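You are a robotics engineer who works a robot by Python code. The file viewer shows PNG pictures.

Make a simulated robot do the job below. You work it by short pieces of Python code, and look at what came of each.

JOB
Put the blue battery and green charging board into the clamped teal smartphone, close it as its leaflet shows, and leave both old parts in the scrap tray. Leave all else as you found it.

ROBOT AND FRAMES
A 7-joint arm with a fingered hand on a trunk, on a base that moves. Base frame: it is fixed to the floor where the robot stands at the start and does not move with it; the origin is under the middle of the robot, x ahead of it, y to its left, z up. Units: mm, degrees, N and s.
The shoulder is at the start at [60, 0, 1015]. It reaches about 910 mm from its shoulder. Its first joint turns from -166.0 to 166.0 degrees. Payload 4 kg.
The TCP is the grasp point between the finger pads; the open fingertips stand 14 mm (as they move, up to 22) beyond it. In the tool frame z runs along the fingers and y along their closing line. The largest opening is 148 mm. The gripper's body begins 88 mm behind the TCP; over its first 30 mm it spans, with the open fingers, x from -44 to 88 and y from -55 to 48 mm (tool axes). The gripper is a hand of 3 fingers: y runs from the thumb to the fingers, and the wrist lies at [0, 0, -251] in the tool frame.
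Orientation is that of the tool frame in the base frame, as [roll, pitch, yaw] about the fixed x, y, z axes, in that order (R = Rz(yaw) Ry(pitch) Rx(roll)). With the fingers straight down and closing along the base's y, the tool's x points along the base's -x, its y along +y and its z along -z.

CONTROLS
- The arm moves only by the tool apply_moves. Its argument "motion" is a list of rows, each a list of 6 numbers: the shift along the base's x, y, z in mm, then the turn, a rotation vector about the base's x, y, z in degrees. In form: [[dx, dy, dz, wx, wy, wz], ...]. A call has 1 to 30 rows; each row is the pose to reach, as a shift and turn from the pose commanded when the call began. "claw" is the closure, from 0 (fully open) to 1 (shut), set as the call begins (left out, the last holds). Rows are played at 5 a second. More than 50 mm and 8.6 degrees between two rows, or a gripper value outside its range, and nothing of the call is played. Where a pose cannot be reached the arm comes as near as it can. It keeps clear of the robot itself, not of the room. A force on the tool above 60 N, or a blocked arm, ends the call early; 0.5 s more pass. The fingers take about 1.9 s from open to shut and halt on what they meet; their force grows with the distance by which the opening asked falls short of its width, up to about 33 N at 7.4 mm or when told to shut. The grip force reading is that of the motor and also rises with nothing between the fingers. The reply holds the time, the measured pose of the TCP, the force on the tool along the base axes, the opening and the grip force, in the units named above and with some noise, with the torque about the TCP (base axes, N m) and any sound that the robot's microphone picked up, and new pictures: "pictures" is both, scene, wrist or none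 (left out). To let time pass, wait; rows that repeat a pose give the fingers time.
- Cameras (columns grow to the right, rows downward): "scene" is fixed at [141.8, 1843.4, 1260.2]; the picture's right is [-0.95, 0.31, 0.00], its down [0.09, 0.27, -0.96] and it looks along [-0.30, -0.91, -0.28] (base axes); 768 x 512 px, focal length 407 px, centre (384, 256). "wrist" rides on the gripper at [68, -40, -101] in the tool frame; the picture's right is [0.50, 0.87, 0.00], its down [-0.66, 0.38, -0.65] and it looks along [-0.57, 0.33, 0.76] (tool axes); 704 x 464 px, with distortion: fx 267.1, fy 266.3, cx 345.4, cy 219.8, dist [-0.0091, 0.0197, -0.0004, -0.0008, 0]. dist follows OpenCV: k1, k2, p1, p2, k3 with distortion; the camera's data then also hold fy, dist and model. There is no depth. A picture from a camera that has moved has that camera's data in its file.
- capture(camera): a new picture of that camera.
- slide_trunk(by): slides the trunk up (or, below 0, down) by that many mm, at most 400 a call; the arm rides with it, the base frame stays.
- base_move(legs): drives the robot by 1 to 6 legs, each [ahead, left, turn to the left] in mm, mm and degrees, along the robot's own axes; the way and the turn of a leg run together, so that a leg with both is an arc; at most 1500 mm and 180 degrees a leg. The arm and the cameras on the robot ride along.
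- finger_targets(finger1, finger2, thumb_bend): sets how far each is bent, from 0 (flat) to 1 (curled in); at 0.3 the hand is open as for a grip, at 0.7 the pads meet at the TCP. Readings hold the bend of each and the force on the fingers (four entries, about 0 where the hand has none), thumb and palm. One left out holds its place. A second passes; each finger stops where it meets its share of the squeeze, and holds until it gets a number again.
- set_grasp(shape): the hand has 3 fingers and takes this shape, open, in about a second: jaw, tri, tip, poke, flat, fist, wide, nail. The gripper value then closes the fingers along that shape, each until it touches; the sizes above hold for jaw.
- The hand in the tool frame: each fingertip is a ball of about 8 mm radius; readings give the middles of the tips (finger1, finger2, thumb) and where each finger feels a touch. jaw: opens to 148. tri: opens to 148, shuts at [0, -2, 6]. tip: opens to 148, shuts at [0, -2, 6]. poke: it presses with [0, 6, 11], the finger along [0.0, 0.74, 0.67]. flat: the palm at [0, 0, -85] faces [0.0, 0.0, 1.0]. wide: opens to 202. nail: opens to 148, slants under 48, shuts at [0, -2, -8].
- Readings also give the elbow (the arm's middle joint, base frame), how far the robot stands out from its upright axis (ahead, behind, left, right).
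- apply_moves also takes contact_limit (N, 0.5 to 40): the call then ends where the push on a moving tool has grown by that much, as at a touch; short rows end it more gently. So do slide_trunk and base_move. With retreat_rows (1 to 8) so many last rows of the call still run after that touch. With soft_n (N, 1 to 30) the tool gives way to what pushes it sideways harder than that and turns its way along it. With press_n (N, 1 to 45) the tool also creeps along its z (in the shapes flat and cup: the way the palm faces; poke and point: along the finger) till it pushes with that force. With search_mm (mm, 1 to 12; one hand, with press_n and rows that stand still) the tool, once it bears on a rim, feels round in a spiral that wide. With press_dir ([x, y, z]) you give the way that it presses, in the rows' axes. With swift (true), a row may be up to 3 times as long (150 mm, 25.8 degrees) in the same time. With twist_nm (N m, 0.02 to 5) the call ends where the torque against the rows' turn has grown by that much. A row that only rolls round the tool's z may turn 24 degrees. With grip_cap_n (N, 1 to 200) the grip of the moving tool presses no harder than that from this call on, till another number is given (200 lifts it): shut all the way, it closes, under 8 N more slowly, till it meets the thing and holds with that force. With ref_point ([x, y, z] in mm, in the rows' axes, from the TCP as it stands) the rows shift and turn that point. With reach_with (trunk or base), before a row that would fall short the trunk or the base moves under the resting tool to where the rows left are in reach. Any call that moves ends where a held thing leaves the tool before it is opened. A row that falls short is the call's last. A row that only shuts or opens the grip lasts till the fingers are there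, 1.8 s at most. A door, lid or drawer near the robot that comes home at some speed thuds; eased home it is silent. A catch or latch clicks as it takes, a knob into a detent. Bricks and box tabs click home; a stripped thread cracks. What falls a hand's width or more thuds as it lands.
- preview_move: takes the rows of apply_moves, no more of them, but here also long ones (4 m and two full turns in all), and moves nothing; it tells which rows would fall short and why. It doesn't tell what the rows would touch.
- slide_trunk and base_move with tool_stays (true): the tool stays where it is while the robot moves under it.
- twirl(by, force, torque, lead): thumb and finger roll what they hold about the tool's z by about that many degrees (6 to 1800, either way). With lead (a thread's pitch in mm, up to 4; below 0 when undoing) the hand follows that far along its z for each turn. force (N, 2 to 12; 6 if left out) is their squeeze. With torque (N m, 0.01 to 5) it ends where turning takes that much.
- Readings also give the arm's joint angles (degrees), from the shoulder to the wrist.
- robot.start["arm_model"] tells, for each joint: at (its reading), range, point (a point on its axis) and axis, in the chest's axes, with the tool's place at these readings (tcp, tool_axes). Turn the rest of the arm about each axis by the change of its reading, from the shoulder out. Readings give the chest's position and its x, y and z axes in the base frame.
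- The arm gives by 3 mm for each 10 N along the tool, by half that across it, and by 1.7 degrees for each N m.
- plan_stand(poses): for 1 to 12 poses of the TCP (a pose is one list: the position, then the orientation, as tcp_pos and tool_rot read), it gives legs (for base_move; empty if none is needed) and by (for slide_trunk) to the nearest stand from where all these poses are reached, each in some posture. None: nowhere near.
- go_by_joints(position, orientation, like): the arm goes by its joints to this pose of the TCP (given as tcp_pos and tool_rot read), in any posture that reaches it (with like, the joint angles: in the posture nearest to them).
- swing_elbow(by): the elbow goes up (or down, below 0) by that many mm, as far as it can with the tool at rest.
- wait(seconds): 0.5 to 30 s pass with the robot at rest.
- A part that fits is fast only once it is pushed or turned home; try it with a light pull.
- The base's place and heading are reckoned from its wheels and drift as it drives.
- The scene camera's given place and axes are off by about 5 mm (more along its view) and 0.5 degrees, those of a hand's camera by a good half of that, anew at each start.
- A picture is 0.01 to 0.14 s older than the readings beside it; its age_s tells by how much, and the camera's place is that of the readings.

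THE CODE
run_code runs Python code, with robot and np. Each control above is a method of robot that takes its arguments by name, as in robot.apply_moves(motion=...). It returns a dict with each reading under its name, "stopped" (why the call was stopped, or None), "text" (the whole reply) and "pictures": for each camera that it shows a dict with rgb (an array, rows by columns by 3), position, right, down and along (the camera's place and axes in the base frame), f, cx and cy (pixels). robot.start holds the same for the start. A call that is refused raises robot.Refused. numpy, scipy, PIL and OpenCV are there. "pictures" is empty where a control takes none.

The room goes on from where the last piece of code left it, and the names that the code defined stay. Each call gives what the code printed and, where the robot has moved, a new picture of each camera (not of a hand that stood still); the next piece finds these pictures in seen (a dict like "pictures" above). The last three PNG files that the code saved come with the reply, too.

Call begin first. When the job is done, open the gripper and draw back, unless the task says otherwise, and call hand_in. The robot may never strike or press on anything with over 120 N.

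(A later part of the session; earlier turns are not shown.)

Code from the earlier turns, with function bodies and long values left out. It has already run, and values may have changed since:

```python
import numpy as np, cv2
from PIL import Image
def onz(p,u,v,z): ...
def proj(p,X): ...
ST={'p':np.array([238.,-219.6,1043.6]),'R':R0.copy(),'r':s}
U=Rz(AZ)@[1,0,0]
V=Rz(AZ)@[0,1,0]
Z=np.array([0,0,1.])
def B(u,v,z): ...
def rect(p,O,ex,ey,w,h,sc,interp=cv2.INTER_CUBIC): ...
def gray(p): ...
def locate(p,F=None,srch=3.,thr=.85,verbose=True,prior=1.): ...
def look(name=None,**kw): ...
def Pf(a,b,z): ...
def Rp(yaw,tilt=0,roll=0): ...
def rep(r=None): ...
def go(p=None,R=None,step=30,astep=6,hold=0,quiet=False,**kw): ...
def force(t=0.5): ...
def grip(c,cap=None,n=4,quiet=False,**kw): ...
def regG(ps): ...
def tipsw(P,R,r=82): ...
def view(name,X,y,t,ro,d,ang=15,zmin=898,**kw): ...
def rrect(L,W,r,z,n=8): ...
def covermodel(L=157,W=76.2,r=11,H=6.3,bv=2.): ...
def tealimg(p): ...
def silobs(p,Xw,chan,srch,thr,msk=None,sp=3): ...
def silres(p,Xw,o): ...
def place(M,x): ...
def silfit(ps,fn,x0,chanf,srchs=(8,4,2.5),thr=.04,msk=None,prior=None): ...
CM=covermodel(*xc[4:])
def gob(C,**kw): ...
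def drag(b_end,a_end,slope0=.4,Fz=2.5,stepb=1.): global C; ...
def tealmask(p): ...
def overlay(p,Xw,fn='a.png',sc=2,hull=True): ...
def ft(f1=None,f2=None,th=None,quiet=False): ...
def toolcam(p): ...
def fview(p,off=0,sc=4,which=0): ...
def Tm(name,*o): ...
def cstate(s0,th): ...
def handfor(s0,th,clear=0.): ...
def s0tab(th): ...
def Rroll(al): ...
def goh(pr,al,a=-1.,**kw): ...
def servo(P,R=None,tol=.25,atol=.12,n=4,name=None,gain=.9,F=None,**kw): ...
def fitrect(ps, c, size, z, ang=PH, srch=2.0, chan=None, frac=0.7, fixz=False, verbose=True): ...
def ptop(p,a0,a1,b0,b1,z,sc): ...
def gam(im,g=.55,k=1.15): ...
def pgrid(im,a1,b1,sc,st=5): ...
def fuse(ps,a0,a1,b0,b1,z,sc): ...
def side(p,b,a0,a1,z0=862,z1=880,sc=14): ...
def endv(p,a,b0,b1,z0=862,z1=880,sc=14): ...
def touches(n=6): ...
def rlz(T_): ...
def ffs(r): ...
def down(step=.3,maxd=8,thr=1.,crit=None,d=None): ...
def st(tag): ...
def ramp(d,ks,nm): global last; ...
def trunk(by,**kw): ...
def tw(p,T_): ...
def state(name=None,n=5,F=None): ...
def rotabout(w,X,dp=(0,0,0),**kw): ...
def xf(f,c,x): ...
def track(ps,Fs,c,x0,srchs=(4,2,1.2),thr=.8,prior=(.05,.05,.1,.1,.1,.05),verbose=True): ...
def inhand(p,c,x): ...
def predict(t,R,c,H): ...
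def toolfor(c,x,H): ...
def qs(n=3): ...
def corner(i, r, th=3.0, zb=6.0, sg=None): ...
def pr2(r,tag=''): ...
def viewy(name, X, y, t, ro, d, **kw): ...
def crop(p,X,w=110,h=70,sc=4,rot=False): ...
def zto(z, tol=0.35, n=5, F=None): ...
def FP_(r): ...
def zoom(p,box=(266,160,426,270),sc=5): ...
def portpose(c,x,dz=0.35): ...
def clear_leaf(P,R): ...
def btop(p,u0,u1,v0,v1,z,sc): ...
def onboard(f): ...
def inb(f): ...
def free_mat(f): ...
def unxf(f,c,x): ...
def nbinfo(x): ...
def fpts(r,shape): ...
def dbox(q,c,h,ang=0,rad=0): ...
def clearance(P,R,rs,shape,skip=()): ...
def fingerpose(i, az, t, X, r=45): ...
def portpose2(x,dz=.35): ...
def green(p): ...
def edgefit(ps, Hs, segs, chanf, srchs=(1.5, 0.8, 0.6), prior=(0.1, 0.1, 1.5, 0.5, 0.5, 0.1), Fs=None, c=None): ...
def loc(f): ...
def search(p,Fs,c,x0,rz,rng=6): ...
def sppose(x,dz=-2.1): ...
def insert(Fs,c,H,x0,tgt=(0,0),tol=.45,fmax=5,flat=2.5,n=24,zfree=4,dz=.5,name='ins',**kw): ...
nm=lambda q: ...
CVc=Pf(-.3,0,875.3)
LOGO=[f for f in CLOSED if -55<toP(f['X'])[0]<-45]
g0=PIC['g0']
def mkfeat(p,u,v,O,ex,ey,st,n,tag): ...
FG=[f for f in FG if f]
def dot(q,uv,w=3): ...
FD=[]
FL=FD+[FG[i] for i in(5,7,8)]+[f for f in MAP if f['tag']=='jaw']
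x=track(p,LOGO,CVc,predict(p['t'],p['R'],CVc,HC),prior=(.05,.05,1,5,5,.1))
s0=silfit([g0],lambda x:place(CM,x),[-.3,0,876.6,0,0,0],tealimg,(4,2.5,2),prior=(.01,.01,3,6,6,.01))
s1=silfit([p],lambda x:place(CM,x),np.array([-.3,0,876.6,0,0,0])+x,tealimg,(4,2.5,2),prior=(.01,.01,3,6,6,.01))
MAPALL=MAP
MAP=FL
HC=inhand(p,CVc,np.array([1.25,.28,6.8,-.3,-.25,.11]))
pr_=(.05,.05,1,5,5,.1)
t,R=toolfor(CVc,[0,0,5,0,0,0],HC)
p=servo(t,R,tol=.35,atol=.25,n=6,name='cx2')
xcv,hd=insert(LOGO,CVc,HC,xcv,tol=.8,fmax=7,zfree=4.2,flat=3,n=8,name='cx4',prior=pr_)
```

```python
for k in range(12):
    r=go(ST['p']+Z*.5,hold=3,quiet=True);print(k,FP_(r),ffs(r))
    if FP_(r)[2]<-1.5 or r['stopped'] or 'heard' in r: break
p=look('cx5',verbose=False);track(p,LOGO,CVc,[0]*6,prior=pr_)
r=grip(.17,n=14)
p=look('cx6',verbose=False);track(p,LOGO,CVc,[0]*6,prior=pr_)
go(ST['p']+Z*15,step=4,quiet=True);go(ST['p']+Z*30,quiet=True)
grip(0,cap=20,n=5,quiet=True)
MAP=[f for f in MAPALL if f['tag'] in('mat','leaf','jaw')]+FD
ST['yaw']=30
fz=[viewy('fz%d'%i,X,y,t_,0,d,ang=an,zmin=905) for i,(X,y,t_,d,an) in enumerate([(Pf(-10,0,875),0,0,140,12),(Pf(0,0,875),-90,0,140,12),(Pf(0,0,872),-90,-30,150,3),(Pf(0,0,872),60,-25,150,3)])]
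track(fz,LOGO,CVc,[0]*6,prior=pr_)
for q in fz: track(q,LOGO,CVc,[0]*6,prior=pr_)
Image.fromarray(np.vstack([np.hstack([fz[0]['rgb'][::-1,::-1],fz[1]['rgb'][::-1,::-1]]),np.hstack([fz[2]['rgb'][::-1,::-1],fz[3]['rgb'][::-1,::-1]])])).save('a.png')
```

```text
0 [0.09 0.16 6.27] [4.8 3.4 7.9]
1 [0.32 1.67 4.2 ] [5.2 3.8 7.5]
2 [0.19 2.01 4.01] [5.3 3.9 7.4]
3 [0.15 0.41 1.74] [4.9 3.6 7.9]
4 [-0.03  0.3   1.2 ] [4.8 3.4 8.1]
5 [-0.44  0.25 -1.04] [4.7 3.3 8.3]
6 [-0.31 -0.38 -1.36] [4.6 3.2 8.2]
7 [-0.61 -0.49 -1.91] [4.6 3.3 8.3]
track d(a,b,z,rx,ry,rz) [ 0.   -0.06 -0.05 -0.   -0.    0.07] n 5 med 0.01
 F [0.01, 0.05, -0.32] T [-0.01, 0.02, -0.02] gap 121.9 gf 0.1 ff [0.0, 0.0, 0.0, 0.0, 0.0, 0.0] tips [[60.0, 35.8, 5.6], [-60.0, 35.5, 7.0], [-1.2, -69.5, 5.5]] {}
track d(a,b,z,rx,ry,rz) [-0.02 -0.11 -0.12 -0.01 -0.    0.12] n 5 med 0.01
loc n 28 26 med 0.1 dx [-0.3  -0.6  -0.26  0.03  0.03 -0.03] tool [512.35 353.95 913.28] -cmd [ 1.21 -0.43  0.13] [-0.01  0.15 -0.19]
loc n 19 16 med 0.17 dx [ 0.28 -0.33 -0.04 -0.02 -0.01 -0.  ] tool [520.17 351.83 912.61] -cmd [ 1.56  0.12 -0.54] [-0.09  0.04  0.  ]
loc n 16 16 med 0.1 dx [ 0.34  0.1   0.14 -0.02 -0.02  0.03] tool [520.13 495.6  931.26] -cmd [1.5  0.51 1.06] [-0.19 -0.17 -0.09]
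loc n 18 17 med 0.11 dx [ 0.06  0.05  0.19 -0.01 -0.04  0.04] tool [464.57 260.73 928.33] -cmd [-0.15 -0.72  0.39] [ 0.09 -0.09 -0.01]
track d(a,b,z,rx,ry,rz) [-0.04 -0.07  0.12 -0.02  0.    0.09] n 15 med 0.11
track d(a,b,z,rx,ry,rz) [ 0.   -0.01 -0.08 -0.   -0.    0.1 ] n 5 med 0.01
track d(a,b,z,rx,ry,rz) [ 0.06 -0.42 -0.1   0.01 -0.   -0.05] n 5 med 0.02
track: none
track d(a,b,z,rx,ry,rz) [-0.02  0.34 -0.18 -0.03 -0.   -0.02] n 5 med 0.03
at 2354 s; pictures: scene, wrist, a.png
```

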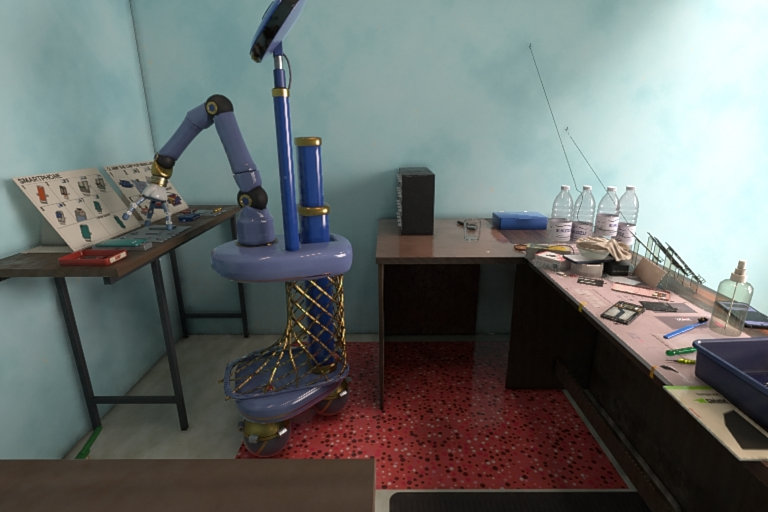

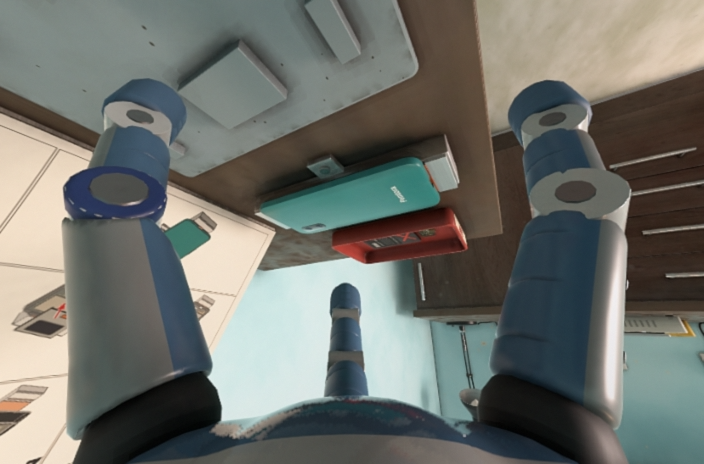

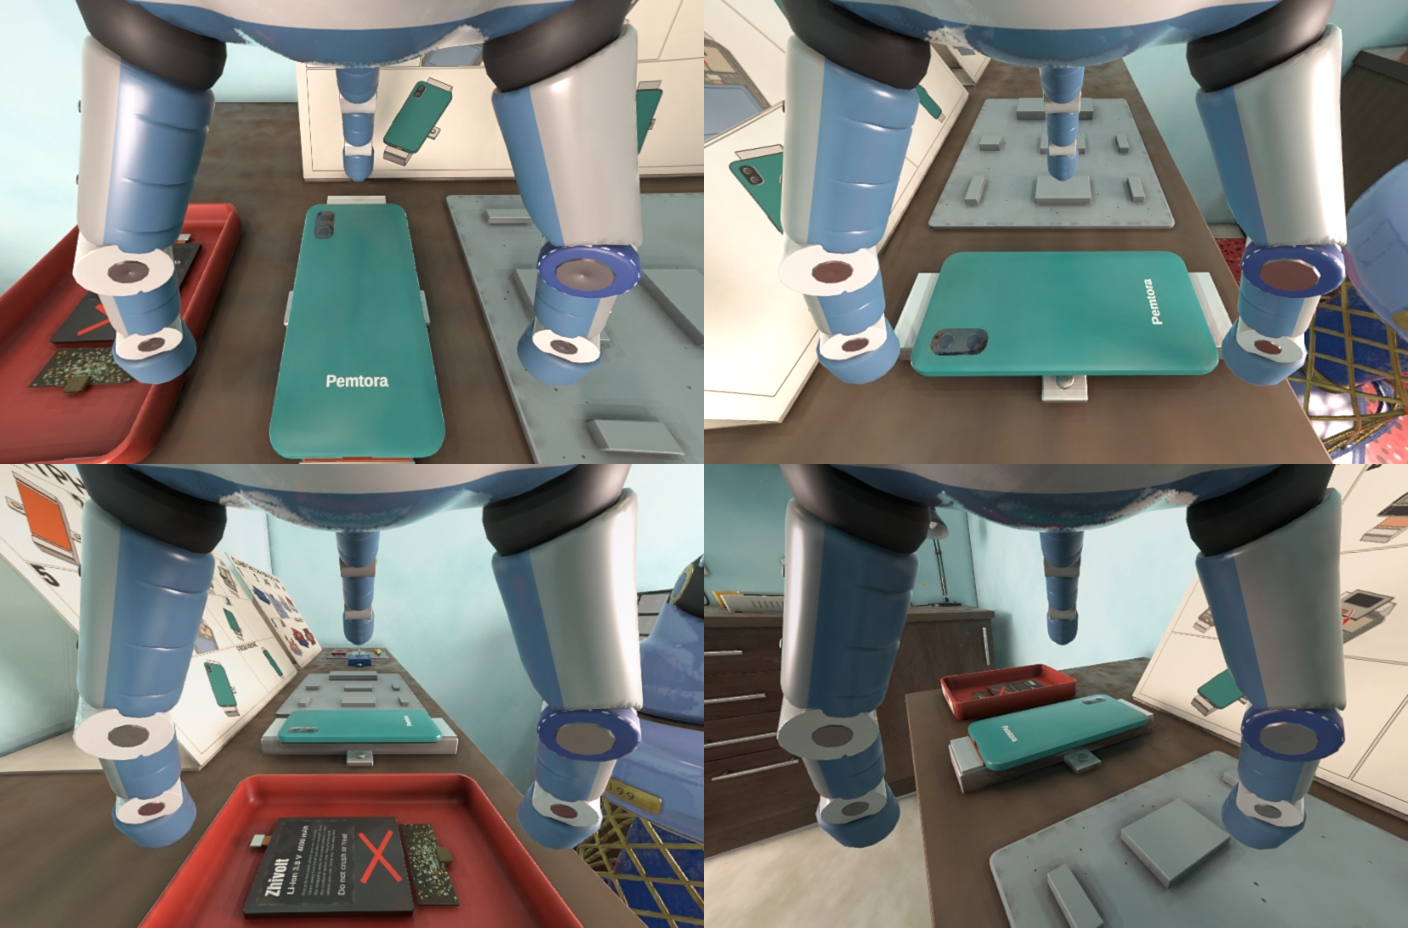

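```python
go(ST['p']+Z*50,quiet=True)
r=go(B(470,390,1010),Rp(0),hold=2,quiet=True)
p=look('end');track(p,LOGO,CVc,[0]*6,prior=pr_)
def btop(p,u0,u1,v0,v1,z,sc): return rect(p,B(u1,v1,z),-V,-U,v1-v0,u1-u0,sc)
Image.fromarray(pgrid(gam(btop(p,420,620,290,580,872,4),.7,1.05),620,580,4,10)).save('a.png')
r=go(B(400,370,1040),Rp(0),hold=2,quiet=True);r=force(2)[1];rep(r)
```

```text
loc n 32 31 med 0.07 dx [ 0.12 -0.31  0.14 -0.03  0.01  0.03] tool [ 470.39  390.34 1010.12] -cmd [0.39 0.34 0.12] [-0.24  0.01 -0.12]
track d(a,b,z,rx,ry,rz) [-0.18  0.1   0.07 -0.    0.    0.23] n 5 med 0.01
 F [-0.12, 0.05, -0.11] T [-0.03, -0.01, -0.01] gap 146.8 gf 0.0 ff [0.0, 0.1, 0.0, 0.0, 0.1, 0.0] tips [[71.1, 40.7, 6.2], [-70.5, 41.1, 6.3], [0.2, -82.0, 6.7]] {}
at 2361 s; pictures: scene, wrist, a.png
```

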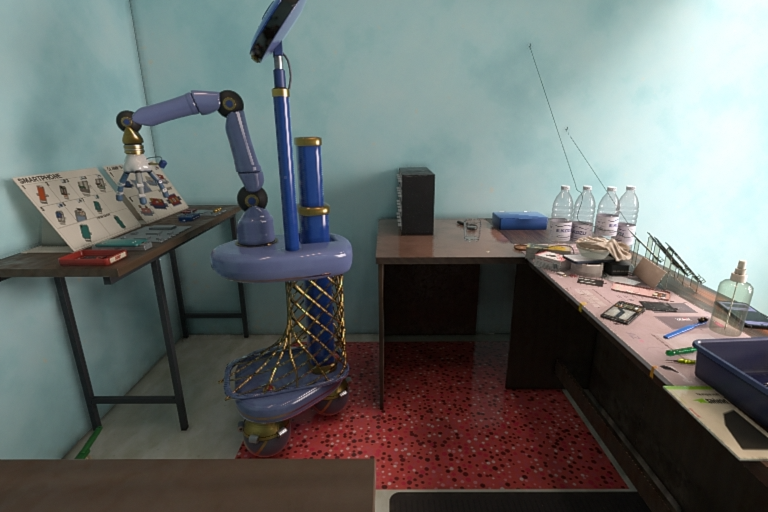

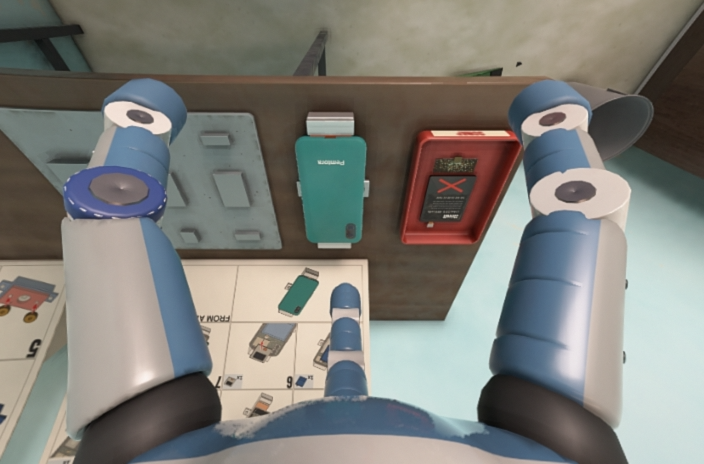

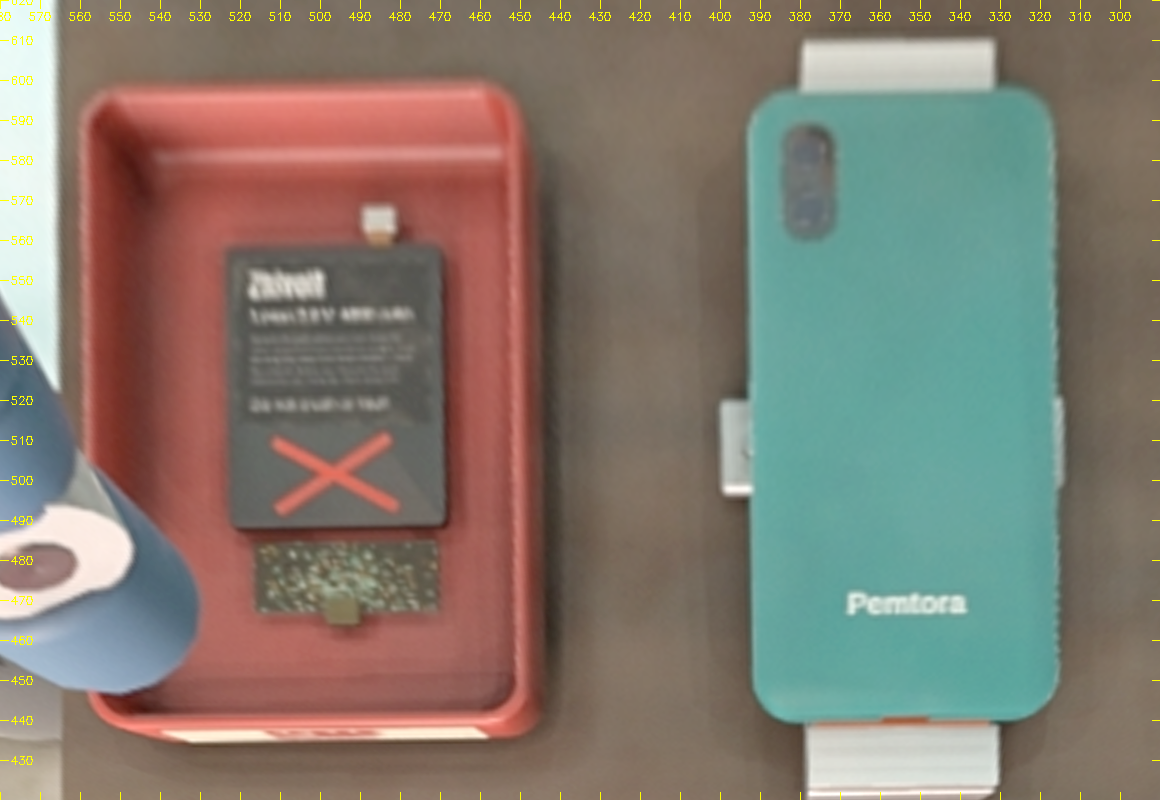

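Request:
hand_in()

```text
Handed in.
```

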